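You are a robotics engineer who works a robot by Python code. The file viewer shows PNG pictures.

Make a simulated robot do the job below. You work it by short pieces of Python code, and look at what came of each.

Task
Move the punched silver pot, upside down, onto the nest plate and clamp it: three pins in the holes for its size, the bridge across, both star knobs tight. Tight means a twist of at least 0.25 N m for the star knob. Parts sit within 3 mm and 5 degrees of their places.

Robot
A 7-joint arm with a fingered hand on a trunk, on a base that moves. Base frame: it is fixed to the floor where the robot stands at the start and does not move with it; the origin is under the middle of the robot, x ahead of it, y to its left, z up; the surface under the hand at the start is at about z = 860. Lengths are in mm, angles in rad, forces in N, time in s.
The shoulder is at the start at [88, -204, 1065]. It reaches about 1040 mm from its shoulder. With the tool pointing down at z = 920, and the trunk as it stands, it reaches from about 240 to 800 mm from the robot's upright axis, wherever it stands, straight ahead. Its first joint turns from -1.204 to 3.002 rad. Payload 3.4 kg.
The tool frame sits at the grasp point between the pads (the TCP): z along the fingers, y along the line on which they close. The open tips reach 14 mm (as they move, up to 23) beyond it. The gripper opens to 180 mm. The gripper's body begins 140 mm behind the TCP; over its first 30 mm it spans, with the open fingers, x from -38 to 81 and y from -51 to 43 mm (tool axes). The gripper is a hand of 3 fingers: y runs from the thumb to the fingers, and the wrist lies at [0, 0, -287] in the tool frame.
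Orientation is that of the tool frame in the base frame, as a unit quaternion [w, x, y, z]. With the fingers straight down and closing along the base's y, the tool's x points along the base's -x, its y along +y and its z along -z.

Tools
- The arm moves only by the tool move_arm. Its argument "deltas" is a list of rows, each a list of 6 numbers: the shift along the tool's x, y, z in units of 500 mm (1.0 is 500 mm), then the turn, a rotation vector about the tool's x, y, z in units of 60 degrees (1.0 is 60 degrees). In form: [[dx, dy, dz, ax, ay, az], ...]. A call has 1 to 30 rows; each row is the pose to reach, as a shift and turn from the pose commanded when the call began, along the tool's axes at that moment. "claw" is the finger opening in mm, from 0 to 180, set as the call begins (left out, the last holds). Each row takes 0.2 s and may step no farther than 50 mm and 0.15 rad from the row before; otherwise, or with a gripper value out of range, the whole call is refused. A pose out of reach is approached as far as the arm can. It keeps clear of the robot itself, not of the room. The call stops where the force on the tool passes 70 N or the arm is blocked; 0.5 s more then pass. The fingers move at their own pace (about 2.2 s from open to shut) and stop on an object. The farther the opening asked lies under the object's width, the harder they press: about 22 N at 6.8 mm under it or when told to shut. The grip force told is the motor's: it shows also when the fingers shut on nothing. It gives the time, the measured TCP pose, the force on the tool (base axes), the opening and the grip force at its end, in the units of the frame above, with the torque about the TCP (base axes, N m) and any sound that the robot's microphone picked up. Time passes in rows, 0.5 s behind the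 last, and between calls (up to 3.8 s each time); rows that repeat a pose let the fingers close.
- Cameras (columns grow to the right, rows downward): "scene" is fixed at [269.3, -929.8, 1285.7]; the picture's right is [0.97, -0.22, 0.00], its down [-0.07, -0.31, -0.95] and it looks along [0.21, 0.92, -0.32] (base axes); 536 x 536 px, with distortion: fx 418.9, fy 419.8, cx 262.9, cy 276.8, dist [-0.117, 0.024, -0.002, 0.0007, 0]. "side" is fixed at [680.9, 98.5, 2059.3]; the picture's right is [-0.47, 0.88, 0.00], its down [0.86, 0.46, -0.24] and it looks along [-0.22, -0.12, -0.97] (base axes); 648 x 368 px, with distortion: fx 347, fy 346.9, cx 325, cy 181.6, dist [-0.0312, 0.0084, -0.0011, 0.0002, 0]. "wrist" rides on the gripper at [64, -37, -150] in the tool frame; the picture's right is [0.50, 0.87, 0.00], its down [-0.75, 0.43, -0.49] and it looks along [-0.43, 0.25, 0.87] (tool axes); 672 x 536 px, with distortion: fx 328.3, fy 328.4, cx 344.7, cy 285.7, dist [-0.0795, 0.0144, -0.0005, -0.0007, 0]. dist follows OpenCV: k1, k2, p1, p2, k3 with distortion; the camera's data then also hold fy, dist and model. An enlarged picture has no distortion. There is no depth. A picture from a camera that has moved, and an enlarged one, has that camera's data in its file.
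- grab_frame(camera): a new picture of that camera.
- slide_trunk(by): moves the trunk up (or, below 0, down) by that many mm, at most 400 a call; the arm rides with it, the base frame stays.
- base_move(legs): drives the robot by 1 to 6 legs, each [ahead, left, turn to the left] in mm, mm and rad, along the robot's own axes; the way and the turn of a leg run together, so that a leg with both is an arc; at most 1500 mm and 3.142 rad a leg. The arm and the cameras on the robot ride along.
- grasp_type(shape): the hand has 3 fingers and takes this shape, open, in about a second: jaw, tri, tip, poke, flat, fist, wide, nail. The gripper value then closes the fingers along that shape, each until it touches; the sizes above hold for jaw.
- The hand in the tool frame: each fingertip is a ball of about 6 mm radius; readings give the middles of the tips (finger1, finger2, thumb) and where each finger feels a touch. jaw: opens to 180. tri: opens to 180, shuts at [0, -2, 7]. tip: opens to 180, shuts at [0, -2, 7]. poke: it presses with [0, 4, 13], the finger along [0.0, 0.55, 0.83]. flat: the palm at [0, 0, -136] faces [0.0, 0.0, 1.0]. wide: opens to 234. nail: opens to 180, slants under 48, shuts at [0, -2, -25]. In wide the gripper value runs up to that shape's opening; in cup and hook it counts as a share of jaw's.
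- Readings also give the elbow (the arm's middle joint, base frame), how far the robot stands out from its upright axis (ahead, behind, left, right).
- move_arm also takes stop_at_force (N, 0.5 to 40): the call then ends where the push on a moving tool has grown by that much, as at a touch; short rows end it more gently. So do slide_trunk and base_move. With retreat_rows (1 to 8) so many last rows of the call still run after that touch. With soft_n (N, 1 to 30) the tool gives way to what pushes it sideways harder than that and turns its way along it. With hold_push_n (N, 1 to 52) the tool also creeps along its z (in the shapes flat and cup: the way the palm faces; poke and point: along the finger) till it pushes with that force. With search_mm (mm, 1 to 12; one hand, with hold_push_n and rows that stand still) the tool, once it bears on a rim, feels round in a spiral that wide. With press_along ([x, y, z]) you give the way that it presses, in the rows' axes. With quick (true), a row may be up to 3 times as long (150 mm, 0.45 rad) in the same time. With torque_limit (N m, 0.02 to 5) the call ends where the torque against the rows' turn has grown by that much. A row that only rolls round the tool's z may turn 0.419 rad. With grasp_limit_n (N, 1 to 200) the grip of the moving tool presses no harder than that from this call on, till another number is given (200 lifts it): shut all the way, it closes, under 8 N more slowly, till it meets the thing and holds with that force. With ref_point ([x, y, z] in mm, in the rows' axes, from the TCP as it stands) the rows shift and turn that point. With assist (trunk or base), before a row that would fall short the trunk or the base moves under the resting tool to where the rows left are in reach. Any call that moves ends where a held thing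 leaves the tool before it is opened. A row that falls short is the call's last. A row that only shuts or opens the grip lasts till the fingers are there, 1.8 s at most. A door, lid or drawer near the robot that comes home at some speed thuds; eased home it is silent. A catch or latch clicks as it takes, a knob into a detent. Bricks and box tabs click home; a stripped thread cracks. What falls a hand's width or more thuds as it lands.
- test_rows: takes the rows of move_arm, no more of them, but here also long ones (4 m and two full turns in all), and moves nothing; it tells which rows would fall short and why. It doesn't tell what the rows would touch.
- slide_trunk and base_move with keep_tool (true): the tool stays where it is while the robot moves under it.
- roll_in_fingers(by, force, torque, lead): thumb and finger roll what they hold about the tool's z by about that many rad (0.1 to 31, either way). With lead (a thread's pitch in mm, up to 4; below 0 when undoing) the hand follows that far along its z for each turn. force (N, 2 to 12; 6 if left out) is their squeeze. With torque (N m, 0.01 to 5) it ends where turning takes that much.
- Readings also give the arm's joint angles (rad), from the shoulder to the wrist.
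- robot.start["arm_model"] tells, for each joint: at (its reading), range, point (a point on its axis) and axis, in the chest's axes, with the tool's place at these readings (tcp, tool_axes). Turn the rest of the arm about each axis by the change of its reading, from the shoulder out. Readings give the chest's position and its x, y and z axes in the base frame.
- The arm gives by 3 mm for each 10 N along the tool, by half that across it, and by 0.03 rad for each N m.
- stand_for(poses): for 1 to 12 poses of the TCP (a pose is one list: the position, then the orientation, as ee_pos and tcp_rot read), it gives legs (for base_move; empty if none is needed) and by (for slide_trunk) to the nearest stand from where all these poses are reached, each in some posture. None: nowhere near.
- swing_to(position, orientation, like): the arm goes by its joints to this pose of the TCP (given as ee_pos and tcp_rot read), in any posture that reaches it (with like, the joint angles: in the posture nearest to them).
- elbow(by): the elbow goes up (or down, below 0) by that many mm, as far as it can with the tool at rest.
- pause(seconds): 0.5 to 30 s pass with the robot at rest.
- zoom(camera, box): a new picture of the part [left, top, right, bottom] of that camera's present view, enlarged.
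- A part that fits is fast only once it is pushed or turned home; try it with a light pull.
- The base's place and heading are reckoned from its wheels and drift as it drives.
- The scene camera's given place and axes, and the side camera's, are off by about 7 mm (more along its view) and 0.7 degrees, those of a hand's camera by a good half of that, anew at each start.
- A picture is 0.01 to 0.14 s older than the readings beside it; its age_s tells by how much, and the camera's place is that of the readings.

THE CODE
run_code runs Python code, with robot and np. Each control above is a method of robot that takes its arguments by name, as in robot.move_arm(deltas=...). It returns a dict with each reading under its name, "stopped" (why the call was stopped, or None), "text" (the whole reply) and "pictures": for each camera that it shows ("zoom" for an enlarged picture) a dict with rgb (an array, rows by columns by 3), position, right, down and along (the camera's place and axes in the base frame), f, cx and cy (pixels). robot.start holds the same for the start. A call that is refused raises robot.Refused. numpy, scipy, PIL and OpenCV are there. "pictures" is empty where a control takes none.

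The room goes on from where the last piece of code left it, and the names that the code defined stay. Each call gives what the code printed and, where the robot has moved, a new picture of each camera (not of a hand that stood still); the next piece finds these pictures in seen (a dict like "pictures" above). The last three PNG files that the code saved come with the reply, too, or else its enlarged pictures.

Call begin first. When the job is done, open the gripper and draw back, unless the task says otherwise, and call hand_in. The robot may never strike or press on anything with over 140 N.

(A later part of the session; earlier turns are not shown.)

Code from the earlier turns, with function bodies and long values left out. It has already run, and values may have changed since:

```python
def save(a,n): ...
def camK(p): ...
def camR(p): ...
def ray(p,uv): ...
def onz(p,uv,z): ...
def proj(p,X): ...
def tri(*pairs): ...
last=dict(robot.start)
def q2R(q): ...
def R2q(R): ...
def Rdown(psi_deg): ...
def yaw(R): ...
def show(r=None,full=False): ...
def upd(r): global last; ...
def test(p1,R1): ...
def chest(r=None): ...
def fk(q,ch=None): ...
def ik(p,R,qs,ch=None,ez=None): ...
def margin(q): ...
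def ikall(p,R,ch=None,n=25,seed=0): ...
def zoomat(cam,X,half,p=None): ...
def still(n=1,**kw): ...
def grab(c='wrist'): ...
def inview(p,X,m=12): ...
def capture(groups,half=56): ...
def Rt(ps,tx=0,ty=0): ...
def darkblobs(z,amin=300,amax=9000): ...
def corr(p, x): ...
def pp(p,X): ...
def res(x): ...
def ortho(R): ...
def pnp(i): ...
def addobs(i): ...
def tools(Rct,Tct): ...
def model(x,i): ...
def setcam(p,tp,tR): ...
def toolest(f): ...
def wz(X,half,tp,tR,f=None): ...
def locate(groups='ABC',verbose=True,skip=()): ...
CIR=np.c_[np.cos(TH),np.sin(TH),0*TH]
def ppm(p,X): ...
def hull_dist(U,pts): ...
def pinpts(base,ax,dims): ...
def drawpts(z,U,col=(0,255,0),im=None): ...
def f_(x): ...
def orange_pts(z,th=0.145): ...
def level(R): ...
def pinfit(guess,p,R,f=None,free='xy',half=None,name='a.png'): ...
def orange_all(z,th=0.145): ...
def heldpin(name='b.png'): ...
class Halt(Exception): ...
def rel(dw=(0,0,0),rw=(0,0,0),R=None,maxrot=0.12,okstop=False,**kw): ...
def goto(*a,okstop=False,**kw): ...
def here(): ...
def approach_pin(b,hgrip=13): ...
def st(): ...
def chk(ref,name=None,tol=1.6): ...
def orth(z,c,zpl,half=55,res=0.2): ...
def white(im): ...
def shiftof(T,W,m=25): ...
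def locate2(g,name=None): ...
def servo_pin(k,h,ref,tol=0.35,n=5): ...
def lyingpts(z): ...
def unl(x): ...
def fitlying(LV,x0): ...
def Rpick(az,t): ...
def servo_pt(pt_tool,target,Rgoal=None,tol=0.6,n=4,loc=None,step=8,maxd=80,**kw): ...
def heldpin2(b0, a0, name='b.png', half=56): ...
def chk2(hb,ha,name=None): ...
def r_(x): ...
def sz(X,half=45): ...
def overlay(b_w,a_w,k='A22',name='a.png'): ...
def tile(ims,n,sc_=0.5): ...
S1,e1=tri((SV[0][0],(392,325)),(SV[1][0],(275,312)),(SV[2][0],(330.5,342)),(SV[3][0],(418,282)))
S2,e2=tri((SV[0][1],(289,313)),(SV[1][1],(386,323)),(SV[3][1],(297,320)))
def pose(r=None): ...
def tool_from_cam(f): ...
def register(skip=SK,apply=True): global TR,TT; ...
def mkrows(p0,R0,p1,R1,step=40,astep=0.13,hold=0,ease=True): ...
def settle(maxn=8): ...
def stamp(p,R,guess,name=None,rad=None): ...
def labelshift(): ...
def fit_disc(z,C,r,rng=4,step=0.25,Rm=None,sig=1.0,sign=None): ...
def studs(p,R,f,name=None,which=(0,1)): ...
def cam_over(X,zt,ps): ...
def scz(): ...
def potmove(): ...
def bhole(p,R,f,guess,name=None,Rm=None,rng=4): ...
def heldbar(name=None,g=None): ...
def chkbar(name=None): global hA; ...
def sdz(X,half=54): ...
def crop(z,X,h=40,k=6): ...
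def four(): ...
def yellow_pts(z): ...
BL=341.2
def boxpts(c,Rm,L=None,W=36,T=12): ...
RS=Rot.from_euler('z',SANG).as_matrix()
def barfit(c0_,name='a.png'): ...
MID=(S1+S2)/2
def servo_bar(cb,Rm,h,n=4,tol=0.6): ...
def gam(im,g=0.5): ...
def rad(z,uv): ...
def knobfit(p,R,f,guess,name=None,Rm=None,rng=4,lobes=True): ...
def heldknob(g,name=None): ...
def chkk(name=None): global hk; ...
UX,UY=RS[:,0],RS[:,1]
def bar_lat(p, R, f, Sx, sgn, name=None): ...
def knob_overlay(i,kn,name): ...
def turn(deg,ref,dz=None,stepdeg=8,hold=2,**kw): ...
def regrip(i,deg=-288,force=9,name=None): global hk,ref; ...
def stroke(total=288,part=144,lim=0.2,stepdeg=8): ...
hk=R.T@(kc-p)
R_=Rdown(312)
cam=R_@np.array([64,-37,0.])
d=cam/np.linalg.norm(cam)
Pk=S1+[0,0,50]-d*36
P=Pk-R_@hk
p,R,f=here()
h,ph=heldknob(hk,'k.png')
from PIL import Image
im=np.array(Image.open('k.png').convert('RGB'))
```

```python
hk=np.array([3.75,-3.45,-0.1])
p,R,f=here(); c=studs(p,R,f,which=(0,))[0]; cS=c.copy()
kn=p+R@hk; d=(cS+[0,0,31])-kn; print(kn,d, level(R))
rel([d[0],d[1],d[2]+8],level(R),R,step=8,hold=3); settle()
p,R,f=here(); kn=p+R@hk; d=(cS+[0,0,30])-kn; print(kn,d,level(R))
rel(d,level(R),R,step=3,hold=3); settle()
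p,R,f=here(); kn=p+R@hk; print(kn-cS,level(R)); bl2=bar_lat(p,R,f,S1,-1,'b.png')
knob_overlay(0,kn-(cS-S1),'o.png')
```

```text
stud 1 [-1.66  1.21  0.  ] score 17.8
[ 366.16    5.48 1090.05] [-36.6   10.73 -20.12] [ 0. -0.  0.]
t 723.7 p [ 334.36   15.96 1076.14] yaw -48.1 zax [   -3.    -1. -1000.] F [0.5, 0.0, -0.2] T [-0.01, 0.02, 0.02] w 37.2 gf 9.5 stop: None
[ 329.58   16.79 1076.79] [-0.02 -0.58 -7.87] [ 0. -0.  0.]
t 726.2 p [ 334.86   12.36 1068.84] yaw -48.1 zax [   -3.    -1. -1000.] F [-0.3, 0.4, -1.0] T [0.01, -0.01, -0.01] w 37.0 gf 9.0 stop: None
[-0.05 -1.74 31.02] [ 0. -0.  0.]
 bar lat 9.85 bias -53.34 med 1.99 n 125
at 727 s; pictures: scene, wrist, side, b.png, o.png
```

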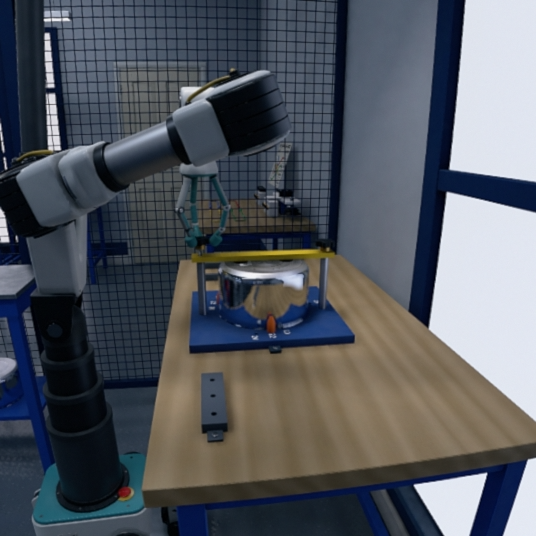

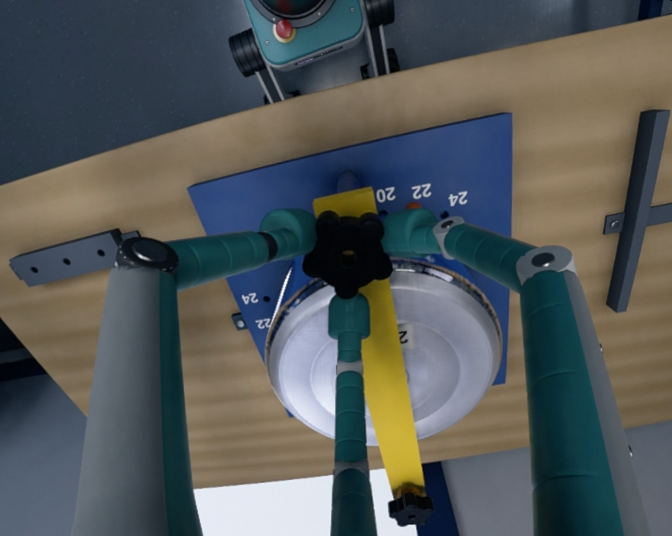

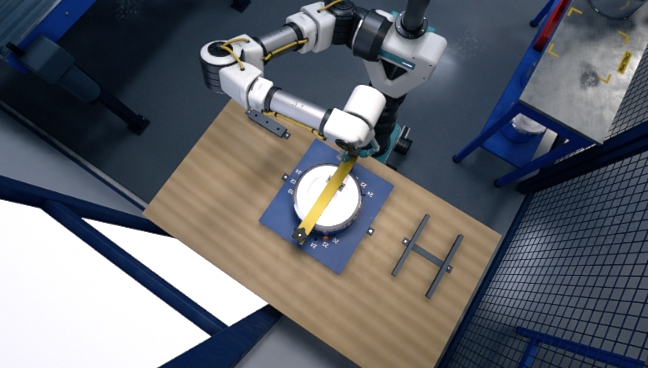

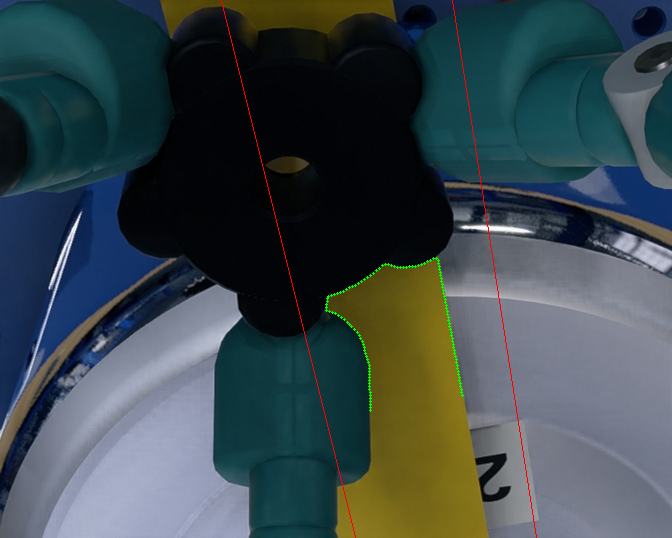

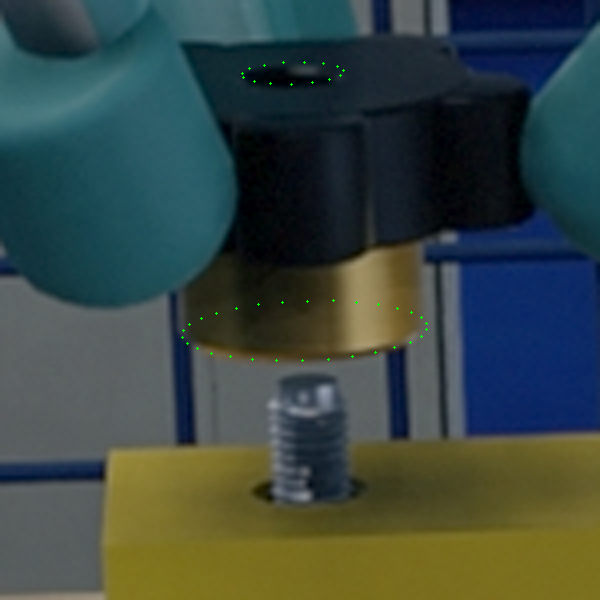

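```python
p,R,f=here(); kn=p+R@hk; d=(cS+[0,0,29.5])-kn; print(d)
rel(d,level(R),R,step=3,hold=3); settle()
p,R,f=here(); kn=p+R@hk; print(kn-cS,level(R))
X=S1+[0,0,-11]+UX*20; z=wz(X,110,p,R,f); z['rgb']=gam(z['rgb'],0.7)
im=z['rgb'].copy(); U=ppm(z,boxpts(np.array([*MID[:2],1027.8])+UY*0.48+UX*((cS-S1)@UX),RS,400))
im=drawpts(z,U[::2]); save(im,'b.png')
```

```text
[ 0.05  1.74 -1.52]
t 728.3 p [ 334.96   15.56 1067.24] yaw -48.1 zax [   -3.    -1. -1000.] F [-0.4, 0.3, -0.7] T [0.03, 0.02, -0.02] w 37.1 gf 8.7 stop: None
[-0.19 -0.3  28.47] [ 0. -0.  0.]
at 730 s; pictures: scene, wrist, side, b.png
```

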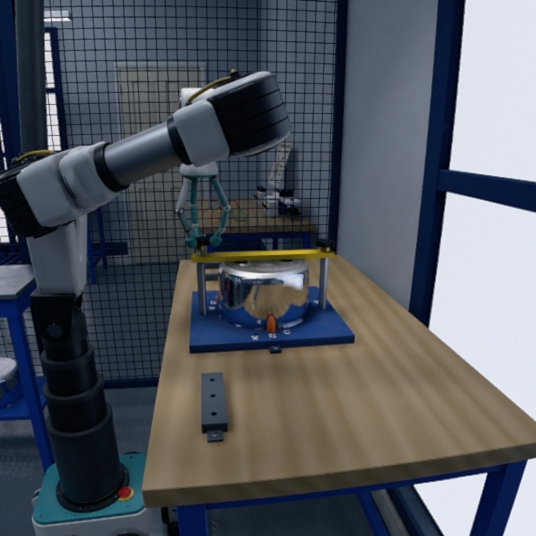

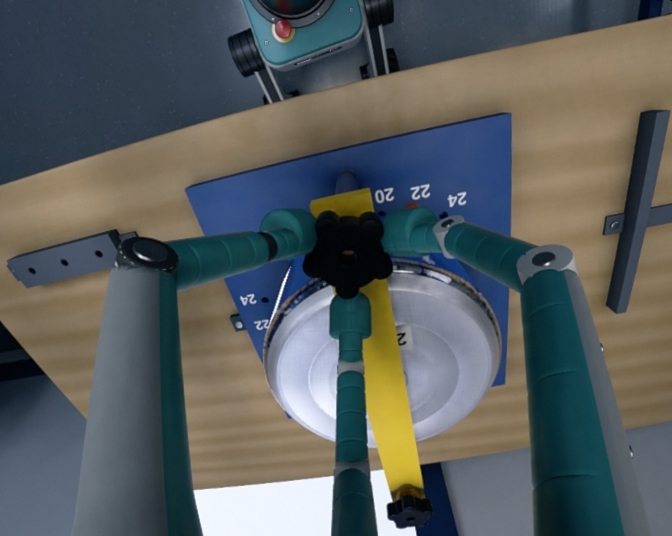

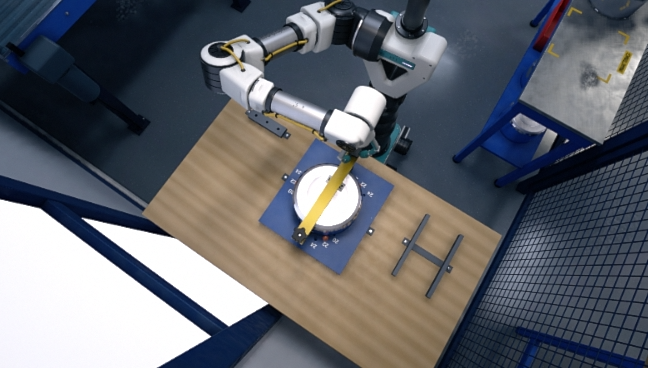

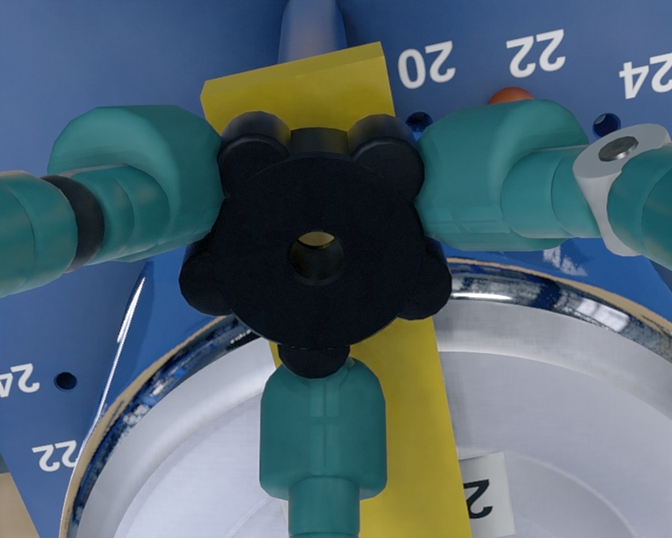

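```python
C=np.array([*MID[:2],1027.8])+UY*0.48
t_=np.linspace(-178,-60,60)
E=np.vstack([C+np.outer(t_,UX)+s*18*UY for s in(-1,1)])
save(drawpts(z,ppm(z,E)),'b.png'); print(BL)
p,R,f=here(); kn=p+R@hk; knob_overlay(0,kn-(cS-S1),'o.png'); print(kn-cS)
```

```text
341.2
[-0.19 -0.3  28.47]
at 730 s; pictures: b.png, o.png
```

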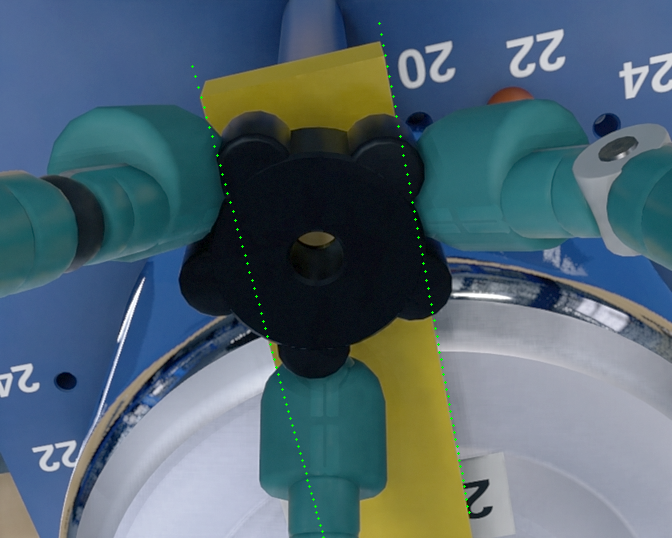

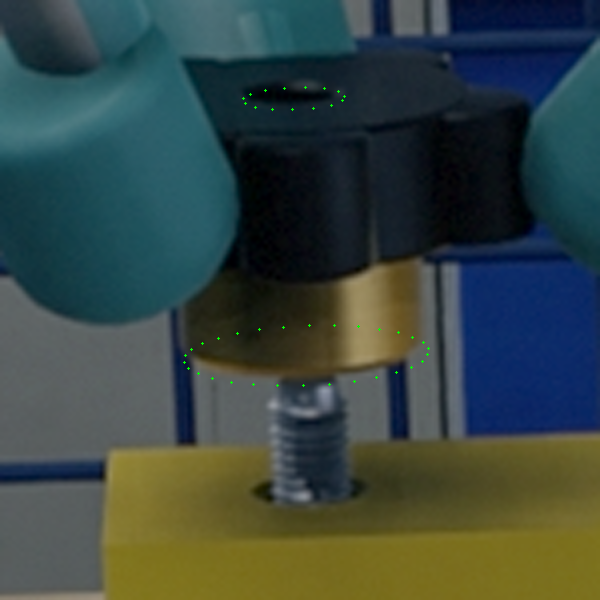

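```python
rel([0.5,0.1,0],(0,0,0),R,step=1,hold=1)
rel([0,0,-9],(0,0,0),R,step=1,hold=0,stop_at_force=2.5,okstop=True); print(last['text'].split('\n')[0:2]); settle(); st()
p,R,f=here(); kn=p+R@hk; print(kn-cS, last.get('mean force')); knob_overlay(0,kn-(cS-S1),'o.png')
```

```text
t 730.2 p [ 335.46   15.36 1067.24] yaw -48.1 zax [   -3.    -1. -1000.] F [0.4, 0.1, 0.0] T [-0.03, -0.03, -0.01] w 37.4 gf 8.7 stop: None
t 732.9 p [ 335.26   15.66 1057.74] yaw -48.1 zax [   -3.    -1. -1000.] F [-2.5, -1.5, -0.7] T [-0.02, 0.01, 0.02] w 37.4 gf 9.3 stop: stopped in row 9: the force on the tool changed by as much as was asked; the commanded pose now lies on the row's line, as far along as the tool got
['clock: 732.9', 'ee_pos: [335.8, 15.6, 1058.3]']
37.3 9.2 [[18.5, 10.3, 7.6], [-19.8, 11.0, 7.3], [0.9, -24.9, 6.5]] [[16.4, 8.7, 6.6], [-17.0, 9.3, 7.3], [0.1, -20.8, 7.1]]
[ 0.87 -0.03 18.89] [-2.57, -0.82, -0.96]
at 734 s; pictures: scene, wrist, side, o.png
```

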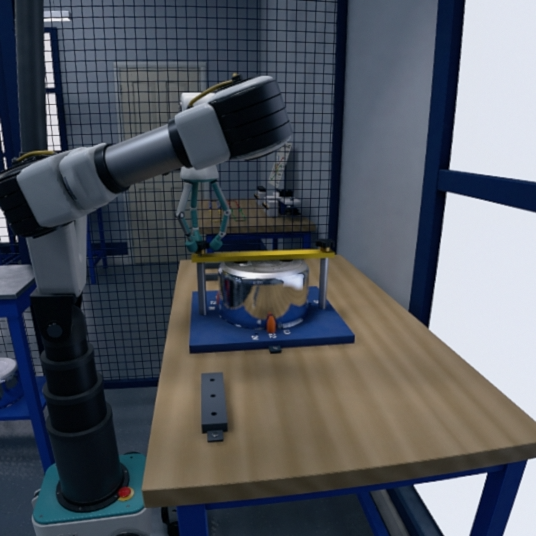

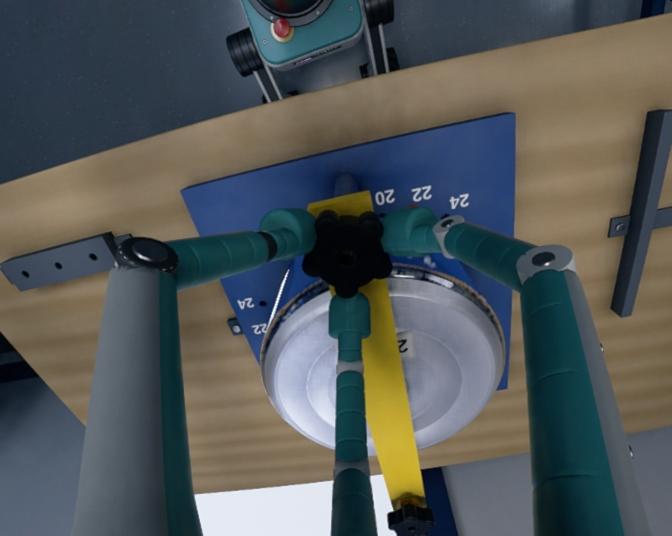

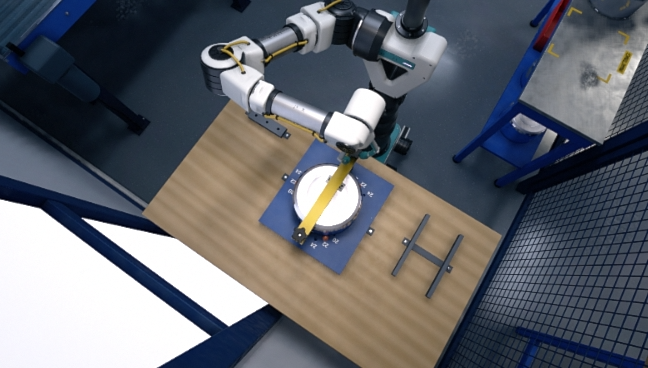

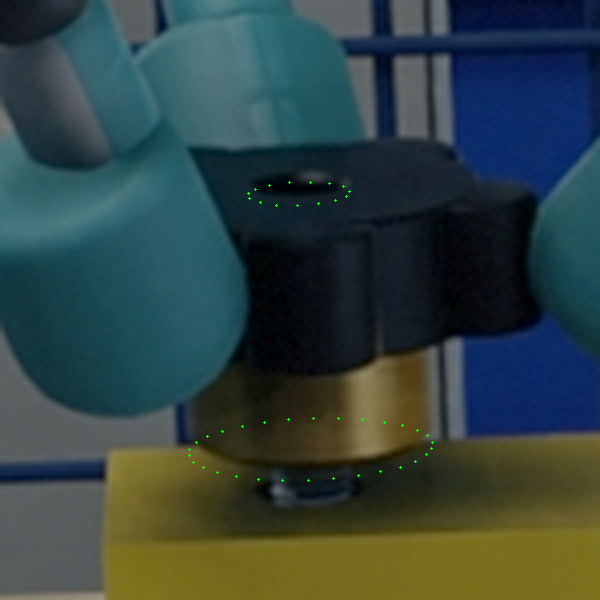

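```python
rel([-0.5,-0.1,0],(0,0,0),R,step=1,hold=3); print(last.get('mean force'))
turn(72,hk,torque_limit=0.15,hold=3); st()
turn(72,hk,torque_limit=0.15,hold=3); st()
p,R,f=here(); kn=p+R@hk; print(kn-cS)
rel([0,0,2.5],(0,0,0),R,step=0.5,hold=3,stop_at_force=4,okstop=True); print(last.get('mean force')); 
p2,R2,f=here(); print(p2-p); knob_overlay(0,p2+R2@hk-(cS-S1),'o.png')
rel(p-p2,(0,0,0),R2,step=0.5,hold=3); print(last.get('mean force')); st()
```

```text
t 735.0 p [ 335.16   15.66 1058.04] yaw -48.1 zax [   -3.    -1. -1000.] F [-2.7, 0.5, -3.2] T [0.0, 0.02, -0.04] w 37.2 gf 9.0 stop: None
[-2.24, -0.4, -2.44]
t 737.5 p [ 331.36   12.36 1058.24] yaw -120.5 zax [    7.     4. -1000.] F [3.6, -0.9, -0.6] T [0.0, -0.07, 0.01] w 36.3 gf 9.0 stop: None
   mean [3.02, -0.29, -0.62] q7 -1.052 []
36.3 9.0 [[20.3, 12.2, 6.9], [-19.3, 13.0, 7.0], [-0.1, -24.6, 6.6]] [[16.0, 10.2, 7.9], [-16.9, 10.1, 6.5], [0.1, -19.9, 5.0]]
t 740.0 p [ 325.76   11.86 1059.34] yaw 167.7 zax [    4.    -0. -1000.] F [3.8, -3.1, -2.5] T [-0.04, -0.05, 0.03] w 37.2 gf 9.4 stop: None
   mean [4.43, -2.68, -2.53] q7 0.133 []
37.2 9.4 [[20.1, 11.1, 7.4], [-18.7, 12.1, 6.4], [-0.1, -24.6, 6.6]] [[17.2, 8.8, 6.9], [-16.0, 9.5, 5.8], [-0.1, -19.5, 6.7]]
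[ 0.29 -0.87 20.04]
t 741.9 p [ 325.96   11.66 1059.44] yaw 167.4 zax [    4.    -0. -1000.] F [3.3, -1.5, -1.0] T [-0.05, -0.04, 0.02] w 36.6 gf 8.6 stop: stopped in row 7: the force on the tool changed by as much as was asked; the commanded pose now lies on the row's line, as far along as the tool got
[4.0, -3.32, -5.39]
[ 0.14 -0.16  0.1 ]
t 742.9 p [ 325.86   11.56 1059.44] yaw 167.3 zax [    4.    -0. -1000.] F [2.7, -1.5, -0.8] T [-0.01, -0.01, 0.02] w 36.5 gf 8.7 stop: None
[2.79, -2.16, -1.07]
36.5 8.7 [[20.1, 11.1, 7.4], [-18.7, 12.0, 6.8], [-0.2, -23.7, 6.4]] [[16.6, 8.2, 6.4], [-16.0, 9.5, 6.7], [-0.6, -20.9, 6.8]]
at 743 s; pictures: scene, wrist, side, o.png
```

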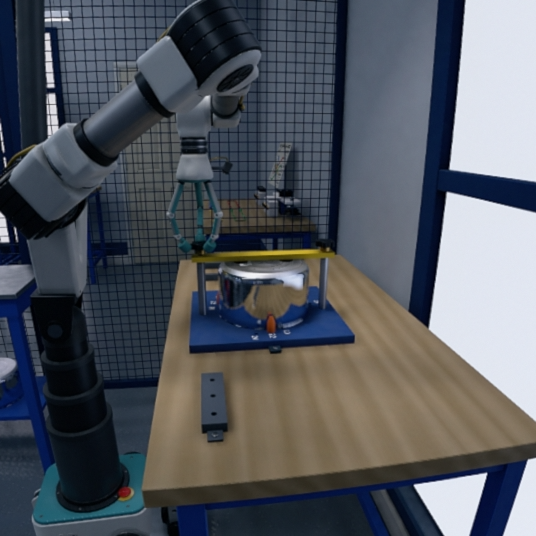

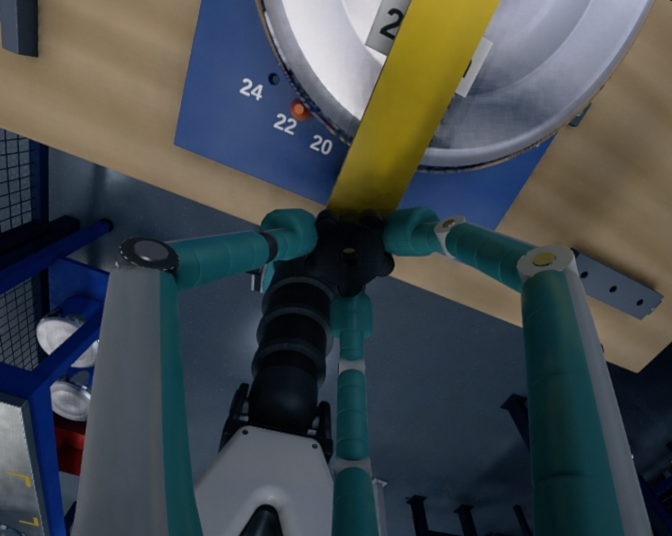

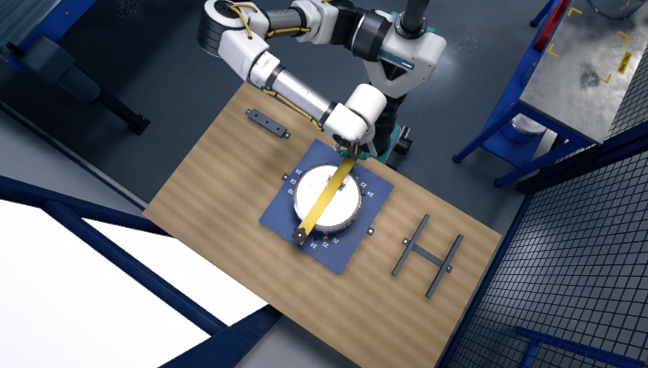

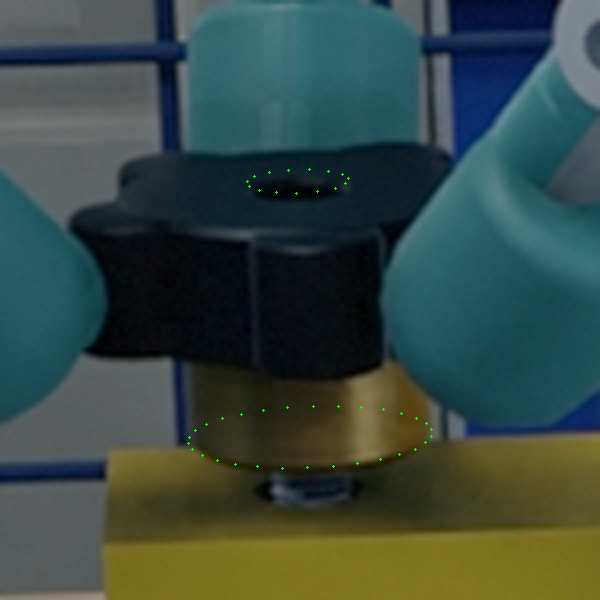

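```python
rel([0.6,-0.5,-0.2],(0,0,0),R2,step=1,hold=3); print(last.get('mean force'))
ref=np.array([4.4,-2.4,0.])
ok=stroke(144); print(ok)
regrip(0,name='k.png'); print(last['joint angles'], last['elbow'], last.get('mean force'))
p,R,f=here(); knob_overlay(0,p+R@ref-(cS-S1),'o.png')
```

```text
t 743.8 p [ 325.96   11.56 1059.44] yaw 167.3 zax [    4.    -0. -1000.] F [3.0, -1.7, -2.0] T [-0.01, -0.01, 0.04] w 36.5 gf 8.8 stop: None
[3.14, -2.03, -1.48]
t 748.1 p [ 332.06   17.96 1057.74] yaw 23.5 zax [    2.     0. -1000.] F [-4.0, 2.0, -3.6] T [-0.01, 0.04, 0.03] w 36.5 gf 9.0 stop: None
   mean [-4.49, 2.29, -2.52] q7 2.419 []
True
t 754.7 p [ 325.36   12.56 1057.84] yaw 167.7 zax [    2.    -2. -1000.] F [0.4, -0.4, -0.4] T [0.01, -0.02, -0.01] w 67.5 gf 0.1 stop: None
   mean None q7 0.182 []
t 759.0 p [ 336.36   11.45 1056.54] yaw -48.2 zax [    5.     2. -1000.] F [0.1, -0.6, 0.2] T [0.01, -0.01, 0.02] w 67.5 gf 0.1 stop: None
   mean [0.14, 0.13, 0.06] q7 -2.243 []
 knob [ 330.19   16.38 1056.66] score 2.7 lobe phase 55.0
  dpsi 1.2 e [-1.93  2.46 -0.  ]
t 762.7 p [ 334.66   14.06 1057.34] yaw -47.3 zax [    3.    -3. -1000.] F [-0.1, -1.4, -0.2] T [-0.03, -0.02, 0.01] w 35.0 gf 6.2 stop: None
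35.0 6.2 [[21.0, 12.3, 7.3], [-19.8, 12.1, 6.3], [0.1, -22.8, 6.8]] [[17.5, 9.7, 6.4], [-16.6, 10.1, 6.2], [0.1, -18.6, 6.9]]
[1.876, 0.442, -1.407, 2.044, -1.262, 1.712, -2.251] [389.6, -330.1, 1288.8] [0.05, -0.59, 0.02]
at 763 s; pictures: scene, wrist, side, k.png, o.png
```

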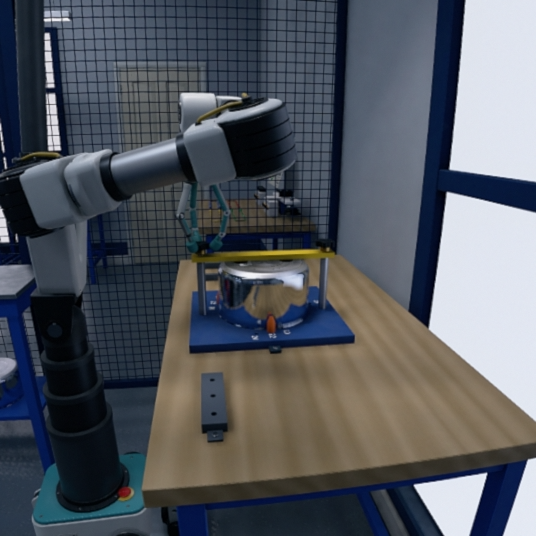

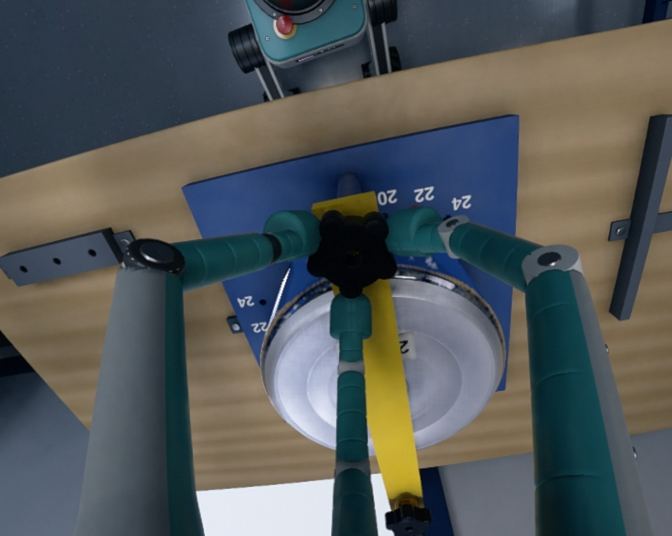

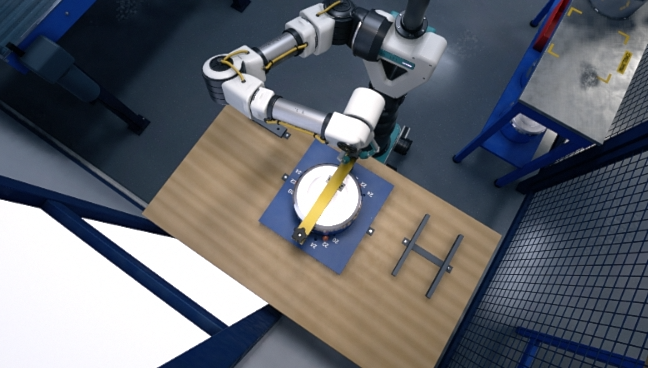

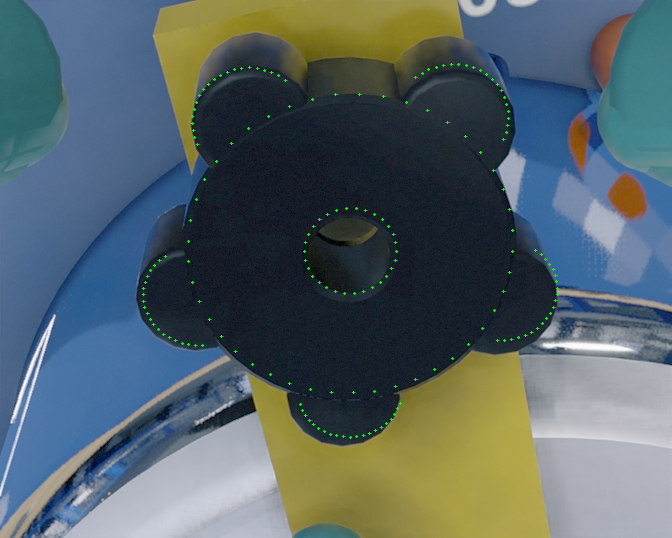

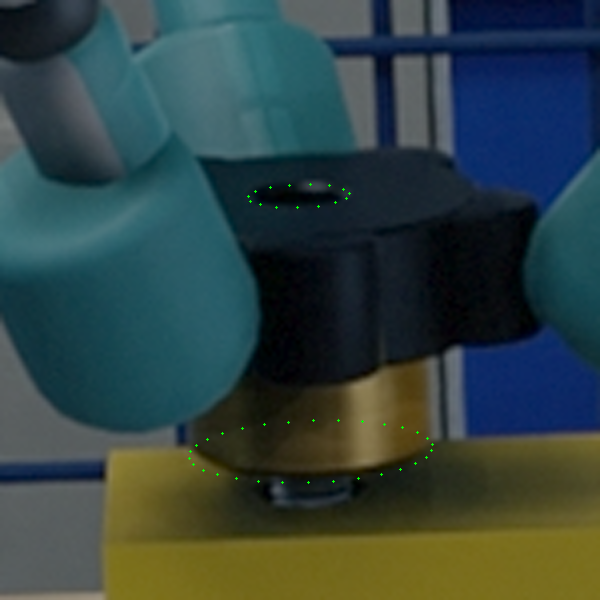

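```python
still(2); 
for k in range(2):
    ok=stroke(288); print('stroke',ok)
    if not ok: break
    regrip(0); still(2)
p,R,f=here(); print(p+R@ref-cS); knob_overlay(0,p+R@ref-(cS-S1),'o.png')
```

```text
t 768.0 p [ 325.36   12.46 1057.44] yaw 168.9 zax [   -4.     0. -1000.] F [1.2, 0.6, -0.1] T [0.0, 0.01, 0.06] w 35.2 gf 6.3 stop: None
   mean [1.37, 0.15, 0.06] q7 0.166 []
t 772.3 p [ 333.16   20.06 1056.74] yaw 24.7 zax [    0.     0. -1000.] F [2.9, -1.3, -0.2] T [0.0, -0.07, 0.02] w 35.6 gf 9.2 stop: None
   mean [3.42, -1.41, 0.44] q7 2.416 []
stroke True
t 778.0 p [ 324.76   14.26 1056.24] yaw 168.8 zax [    2.    -0. -1000.] F [0.3, -0.2, -0.6] T [-0.02, 0.02, 0.01] w 67.8 gf 0.0 stop: None
   mean None q7 0.171 []
t 782.5 p [ 333.36   14.66 1055.94] yaw -47.2 zax [    0.     0. -1000.] F [-0.8, -0.2, -0.4] T [-0.01, -0.03, 0.0] w 67.8 gf 0.1 stop: None
   mean [0.26, -0.26, 0.16] q7 -2.253 []
 knob [ 329.59   17.05 1055.72] score 2.7 lobe phase 56.0
  dpsi 1.1 e [-0.02  0.05  0.  ]
t 785.4 p [ 332.96   14.56 1055.64] yaw -47.3 zax [   -3.    -1. -1000.] F [-0.8, 0.0, -0.1] T [0.02, -0.01, -0.04] w 34.9 gf 9.4 stop: None
34.9 9.4 [[19.3, 12.1, 7.2], [-21.3, 12.5, 7.4], [0.3, -22.4, 7.1]] [[15.9, 9.9, 6.4], [-18.6, 10.4, 6.7], [-0.5, -18.8, 7.6]]
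t 790.2 p [ 325.36   13.46 1055.04] yaw 168.6 zax [   -2.    -4. -1000.] F [4.8, 0.3, -0.3] T [0.03, -0.06, 0.02] w 35.0 gf 9.2 stop: None
   mean [3.96, 0.74, 0.09] q7 0.178 []
t 794.5 p [ 331.46   18.06 1054.24] yaw 24.6 zax [    3.    -3. -1000.] F [3.1, -3.0, 0.5] T [-0.05, -0.07, 0.04] w 35.5 gf 8.9 stop: None
   mean [2.55, -2.84, -0.1] q7 2.429 []
stroke True
t 800.2 p [ 323.96   14.36 1055.94] yaw 168.8 zax [    6.    -1. -1000.] F [-0.1, 0.1, -0.5] T [0.02, 0.0, -0.03] w 67.2 gf 0.1 stop: None
   mean None q7 0.175 []
t 804.6 p [ 333.56   13.16 1056.24] yaw -47.1 zax [   -4.    -0. -1000.] F [-0.7, 0.5, 0.4] T [0.0, 0.02, 0.0] w 67.2 gf 0.1 stop: None
   mean [-0.02, -0.14, -0.14] q7 -2.253 []
 knob [ 328.9    16.   1055.93] score 2.7 lobe phase 57.0
  dpsi 2.1 e [-0.13  0.45  0.  ]
t 807.5 p [ 333.66   13.06 1055.84] yaw -47.2 zax [   -4.     2. -1000.] F [0.9, -0.6, 0.0] T [0.03, -0.06, 0.01] w 37.0 gf 7.9 stop: None
37.0 7.9 [[20.3, 11.7, 6.4], [-20.9, 11.7, 6.9], [-0.2, -22.9, 5.3]] [[17.9, 8.5, 7.5], [-17.0, 10.2, 6.9], [1.2, -18.9, 6.2]]
[-0.79 -1.08 16.88]
at 808 s; pictures: scene, wrist, side, o.png
```

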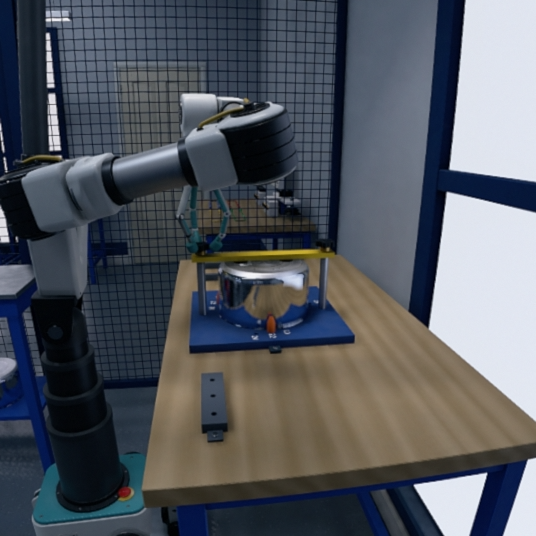

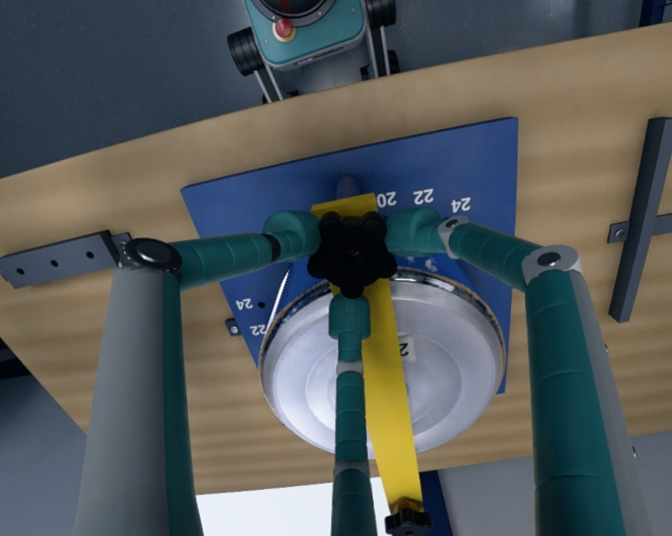

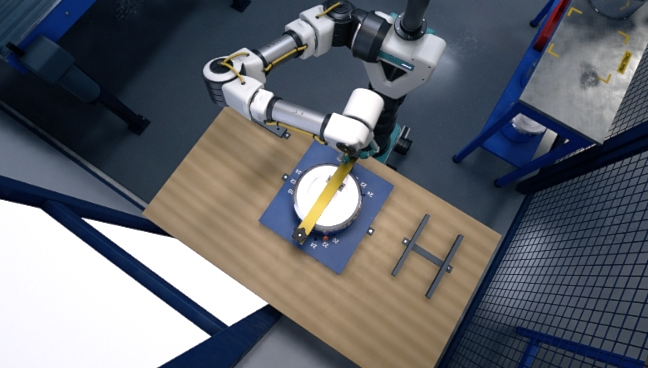

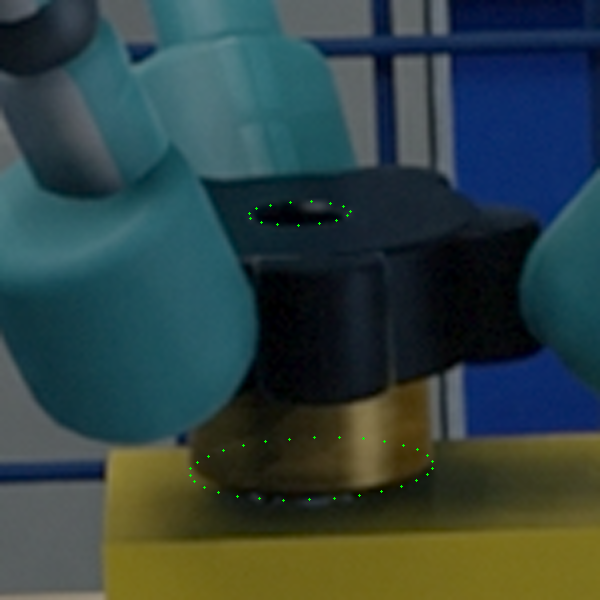

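```python
ok=stroke(288); print('stroke',ok)
if ok:
    regrip(0); still(2)
    ok=stroke(288,part=72,lim=0.12,stepdeg=5); print('stroke',ok)
    if ok: regrip(0); still(2)
p,R,f=here(); print(p+R@ref-cS); knob_overlay(0,np.array([*S1[:2],1053.8]),'o.png')
```

```text
t 812.3 p [ 325.66   14.36 1054.94] yaw 169.1 zax [   -0.    -2. -1000.] F [3.3, -1.8, 0.8] T [-0.03, -0.03, 0.03] w 35.7 gf 8.9 stop: None
   mean [2.06, -0.86, -0.14] q7 0.175 []
t 817.0 p [ 332.06   19.76 1054.34] yaw 24.8 zax [    6.    -1. -1000.] F [2.9, -0.6, 0.9] T [0.0, -0.02, 0.02] w 36.5 gf 9.0 stop: None
   mean [2.12, -0.7, -0.1] q7 2.438 []
stroke True
t 822.8 p [ 324.96   14.66 1054.04] yaw 169.1 zax [   -2.     2. -1000.] F [0.5, -0.1, -0.9] T [0.0, -0.02, -0.04] w 68.3 gf 0.0 stop: None
   mean None q7 0.175 []
t 827.1 p [ 334.16   15.26 1053.74] yaw -47.0 zax [    6.    -1. -1000.] F [0.0, -1.2, 0.2] T [0.01, -0.01, 0.0] w 68.3 gf 0.0 stop: None
   mean [0.22, 0.08, -0.23] q7 -2.246 []
 knob [ 329.93   16.45 1053.68] score 2.5 lobe phase 59.0
  dpsi 4.1 e [ 0.18 -0.55 -0.  ]
t 831.3 p [ 333.86   13.66 1052.44] yaw -43.2 zax [   -7.     5. -1000.] F [0.9, -1.4, -0.1] T [0.01, 0.01, 0.03] w 34.5 gf 8.9 stop: None
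34.5 8.9 [[20.2, 12.1, 7.3], [-20.0, 12.5, 7.4], [-0.2, -22.1, 7.2]] [[17.6, 9.8, 6.6], [-16.5, 9.8, 6.4], [1.3, -18.6, 7.8]]
t 835.8 p [ 328.86   10.66 1053.24] yaw -115.1 zax [   -5.     4. -1000.] F [0.1, -0.2, 0.7] T [-0.02, -0.02, 0.06] w 34.3 gf 6.3 stop: None
   mean [0.16, 0.35, 0.03] q7 -1.094 []
t 839.7 p [ 324.56   13.86 1053.14] yaw 173.3 zax [   -4.    -2. -1000.] F [0.4, 1.5, -0.5] T [-0.02, -0.05, 0.02] w 35.8 gf 9.5 stop: None
   mean [1.48, 1.44, 0.2] q7 0.113 []
t 843.4 p [ 326.66   18.66 1052.04] yaw 100.8 zax [   -6.     2. -1000.] F [2.8, 2.4, 0.0] T [0.03, -0.02, 0.07] w 35.8 gf 9.0 stop: None
   mean [2.52, 2.29, 0.07] q7 1.299 []
t 847.1 p [ 333.96   18.36 1053.64] yaw 28.9 zax [   -6.     0. -1000.] F [2.0, -1.5, -0.2] T [-0.02, 0.01, 0.07] w 35.4 gf 8.8 stop: None
   mean [3.05, 0.03, 0.07] q7 2.403 []
stroke True
t 852.8 p [ 324.96   12.26 1053.04] yaw 173.0 zax [    0.     0. -1000.] F [0.0, -0.3, 0.3] T [0.02, 0.03, 0.02] w 68.0 gf 0.1 stop: None
   mean None q7 0.126 []
t 857.0 p [ 334.26   12.86 1052.34] yaw -43.0 zax [    0.     0. -1000.] F [-0.1, 0.1, -0.1] T [0.0, 0.0, 0.01] w 68.0 gf 0.1 stop: None
   mean [0.01, 0.07, 0.31] q7 -2.32 []
 knob [ 330.37   15.9  1052.52] score 2.6 lobe phase 59.5
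  dpsi 0.4 e [1.08 0.76 0.  ]
t 860.8 p [ 335.46   13.46 1053.64] yaw -42.5 zax [   -3.    -3. -1000.] F [-0.7, -0.6, -0.4] T [-0.01, -0.01, -0.01] w 34.1 gf 6.2 stop: None
34.1 6.2 [[20.0, 11.5, 7.1], [-20.0, 11.3, 6.3], [0.0, -23.7, 7.0]] [[17.3, 10.0, 7.7], [-16.0, 10.0, 7.0], [0.7, -18.6, 6.9]]
[ 0.68 -1.2  14.64]
at 861 s; pictures: scene, wrist, side, o.png
```

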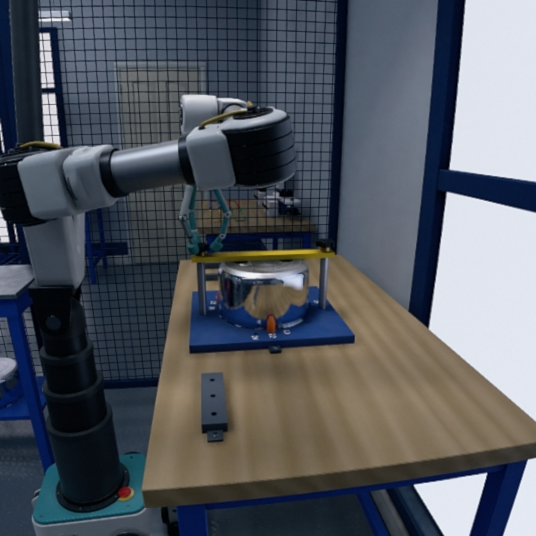

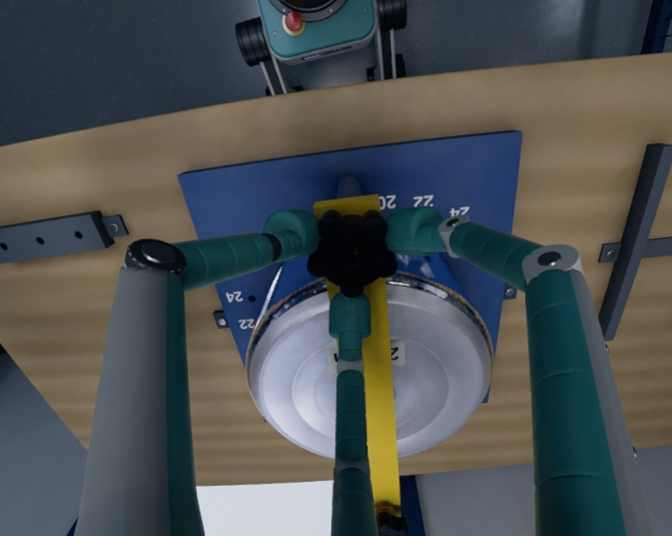

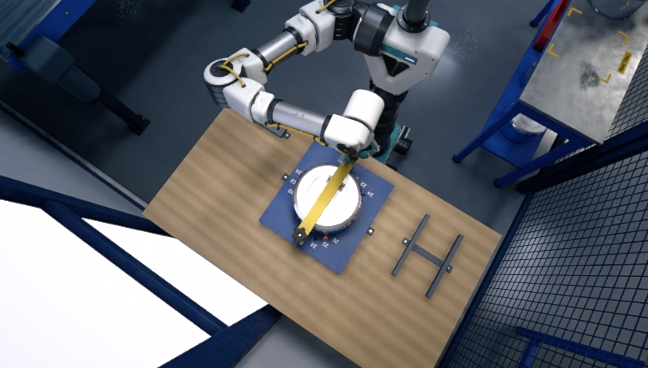

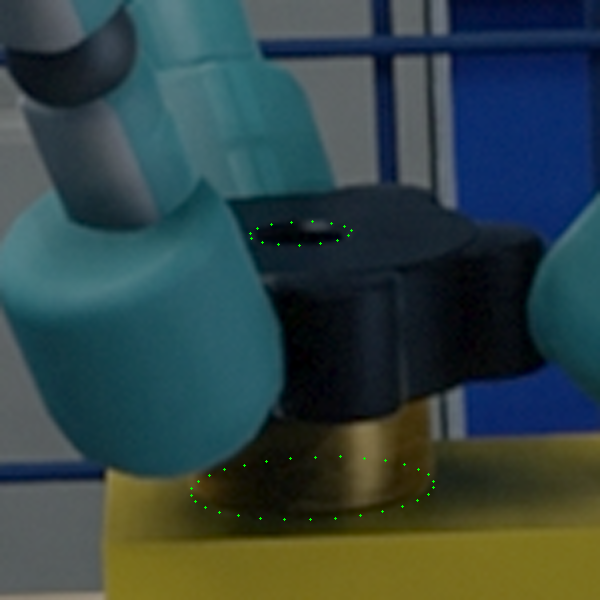

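```python
def tq(n=3):
    Ts=[]
    for k in range(n):
        if k: still(1)
        R=pose()[1]; r_=R@ref/1000; F=np.array(last['wrist_force']); Ts.append((np.array(last['torque'])-np.cross(r_,F))[2])
    return float(np.mean(Ts))
def ends(name):
    ims=[]
    for i in (0,1):
        z=four()[2+i]; Sx=(S1,S2)[i]; k=4; im,(x0,y0)=crop({**z,'rgb':gam(z['rgb'],0.6)},Sx+[0,0,-2],75,k)
        U=ppm(z,CIR*12+[Sx[0],Sx[1],1027.8])[::3]
        ims.append(drawpts(z,(U-[x0,y0]+0.5)*k-0.5,im=im))
    save(np.hstack(ims),name)
print(pose())
ends('e0.png')
tot=0
for k in range(7):
    r=turn(24,ref,stepdeg=3,hold=2,torque_limit=0.12); tot+=24; t=tq(); print(tot,'tq %.3f'%t)
    if r['stopped'] or t>0.11: break
ends('e1.png')
```

```text
(array([ 335.46,   13.46, 1053.64]), array([[-0.74,  0.68, -0.  ],
       [ 0.68,  0.74, -0.  ],
       [ 0.  , -0.  , -1.  ]]))
t 863.8 p [ 333.36   12.66 1052.74] yaw -66.4 zax [    3.     1. -1000.] F [0.8, -1.5, 0.4] T [-0.01, 0.04, 0.07] w 35.0 gf 9.7 stop: None
   mean [0.7, -1.28, -0.14] q7 -1.916 []
24 tq 0.064
t 866.5 p [ 332.46   10.26 1052.54] yaw -90.7 zax [   -7.    -1. -1000.] F [1.2, -2.0, 0.5] T [0.01, 0.0, 0.1] w 35.4 gf 9.4 stop: None
   mean [1.26, -0.94, 0.32] q7 -1.504 []
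48 tq 0.086
t 869.8 p [ 328.26   10.36 1052.34] yaw -114.7 zax [   -2.     3. -1000.] F [-4.4, -0.4, 0.6] T [0.01, 0.0, 0.0] w 32.9 gf 9.0 stop: None
   mean [-2.93, 0.32, 0.0] q7 -1.087 []
72 tq -0.044
t 872.0 p [ 324.96   10.56 1051.44] yaw -124.2 zax [   -6.    -1. -1000.] F [-4.0, -1.3, 0.6] T [-0.02, 0.0, 0.05] w 31.1 gf 9.4 stop: stopped in row 5: the torque grew by the amount asked; the commanded pose is now the measured one
   mean None q7 -0.916 []
96 tq 0.049
at 873 s; pictures: scene, wrist, side, e0.png, e1.png
```

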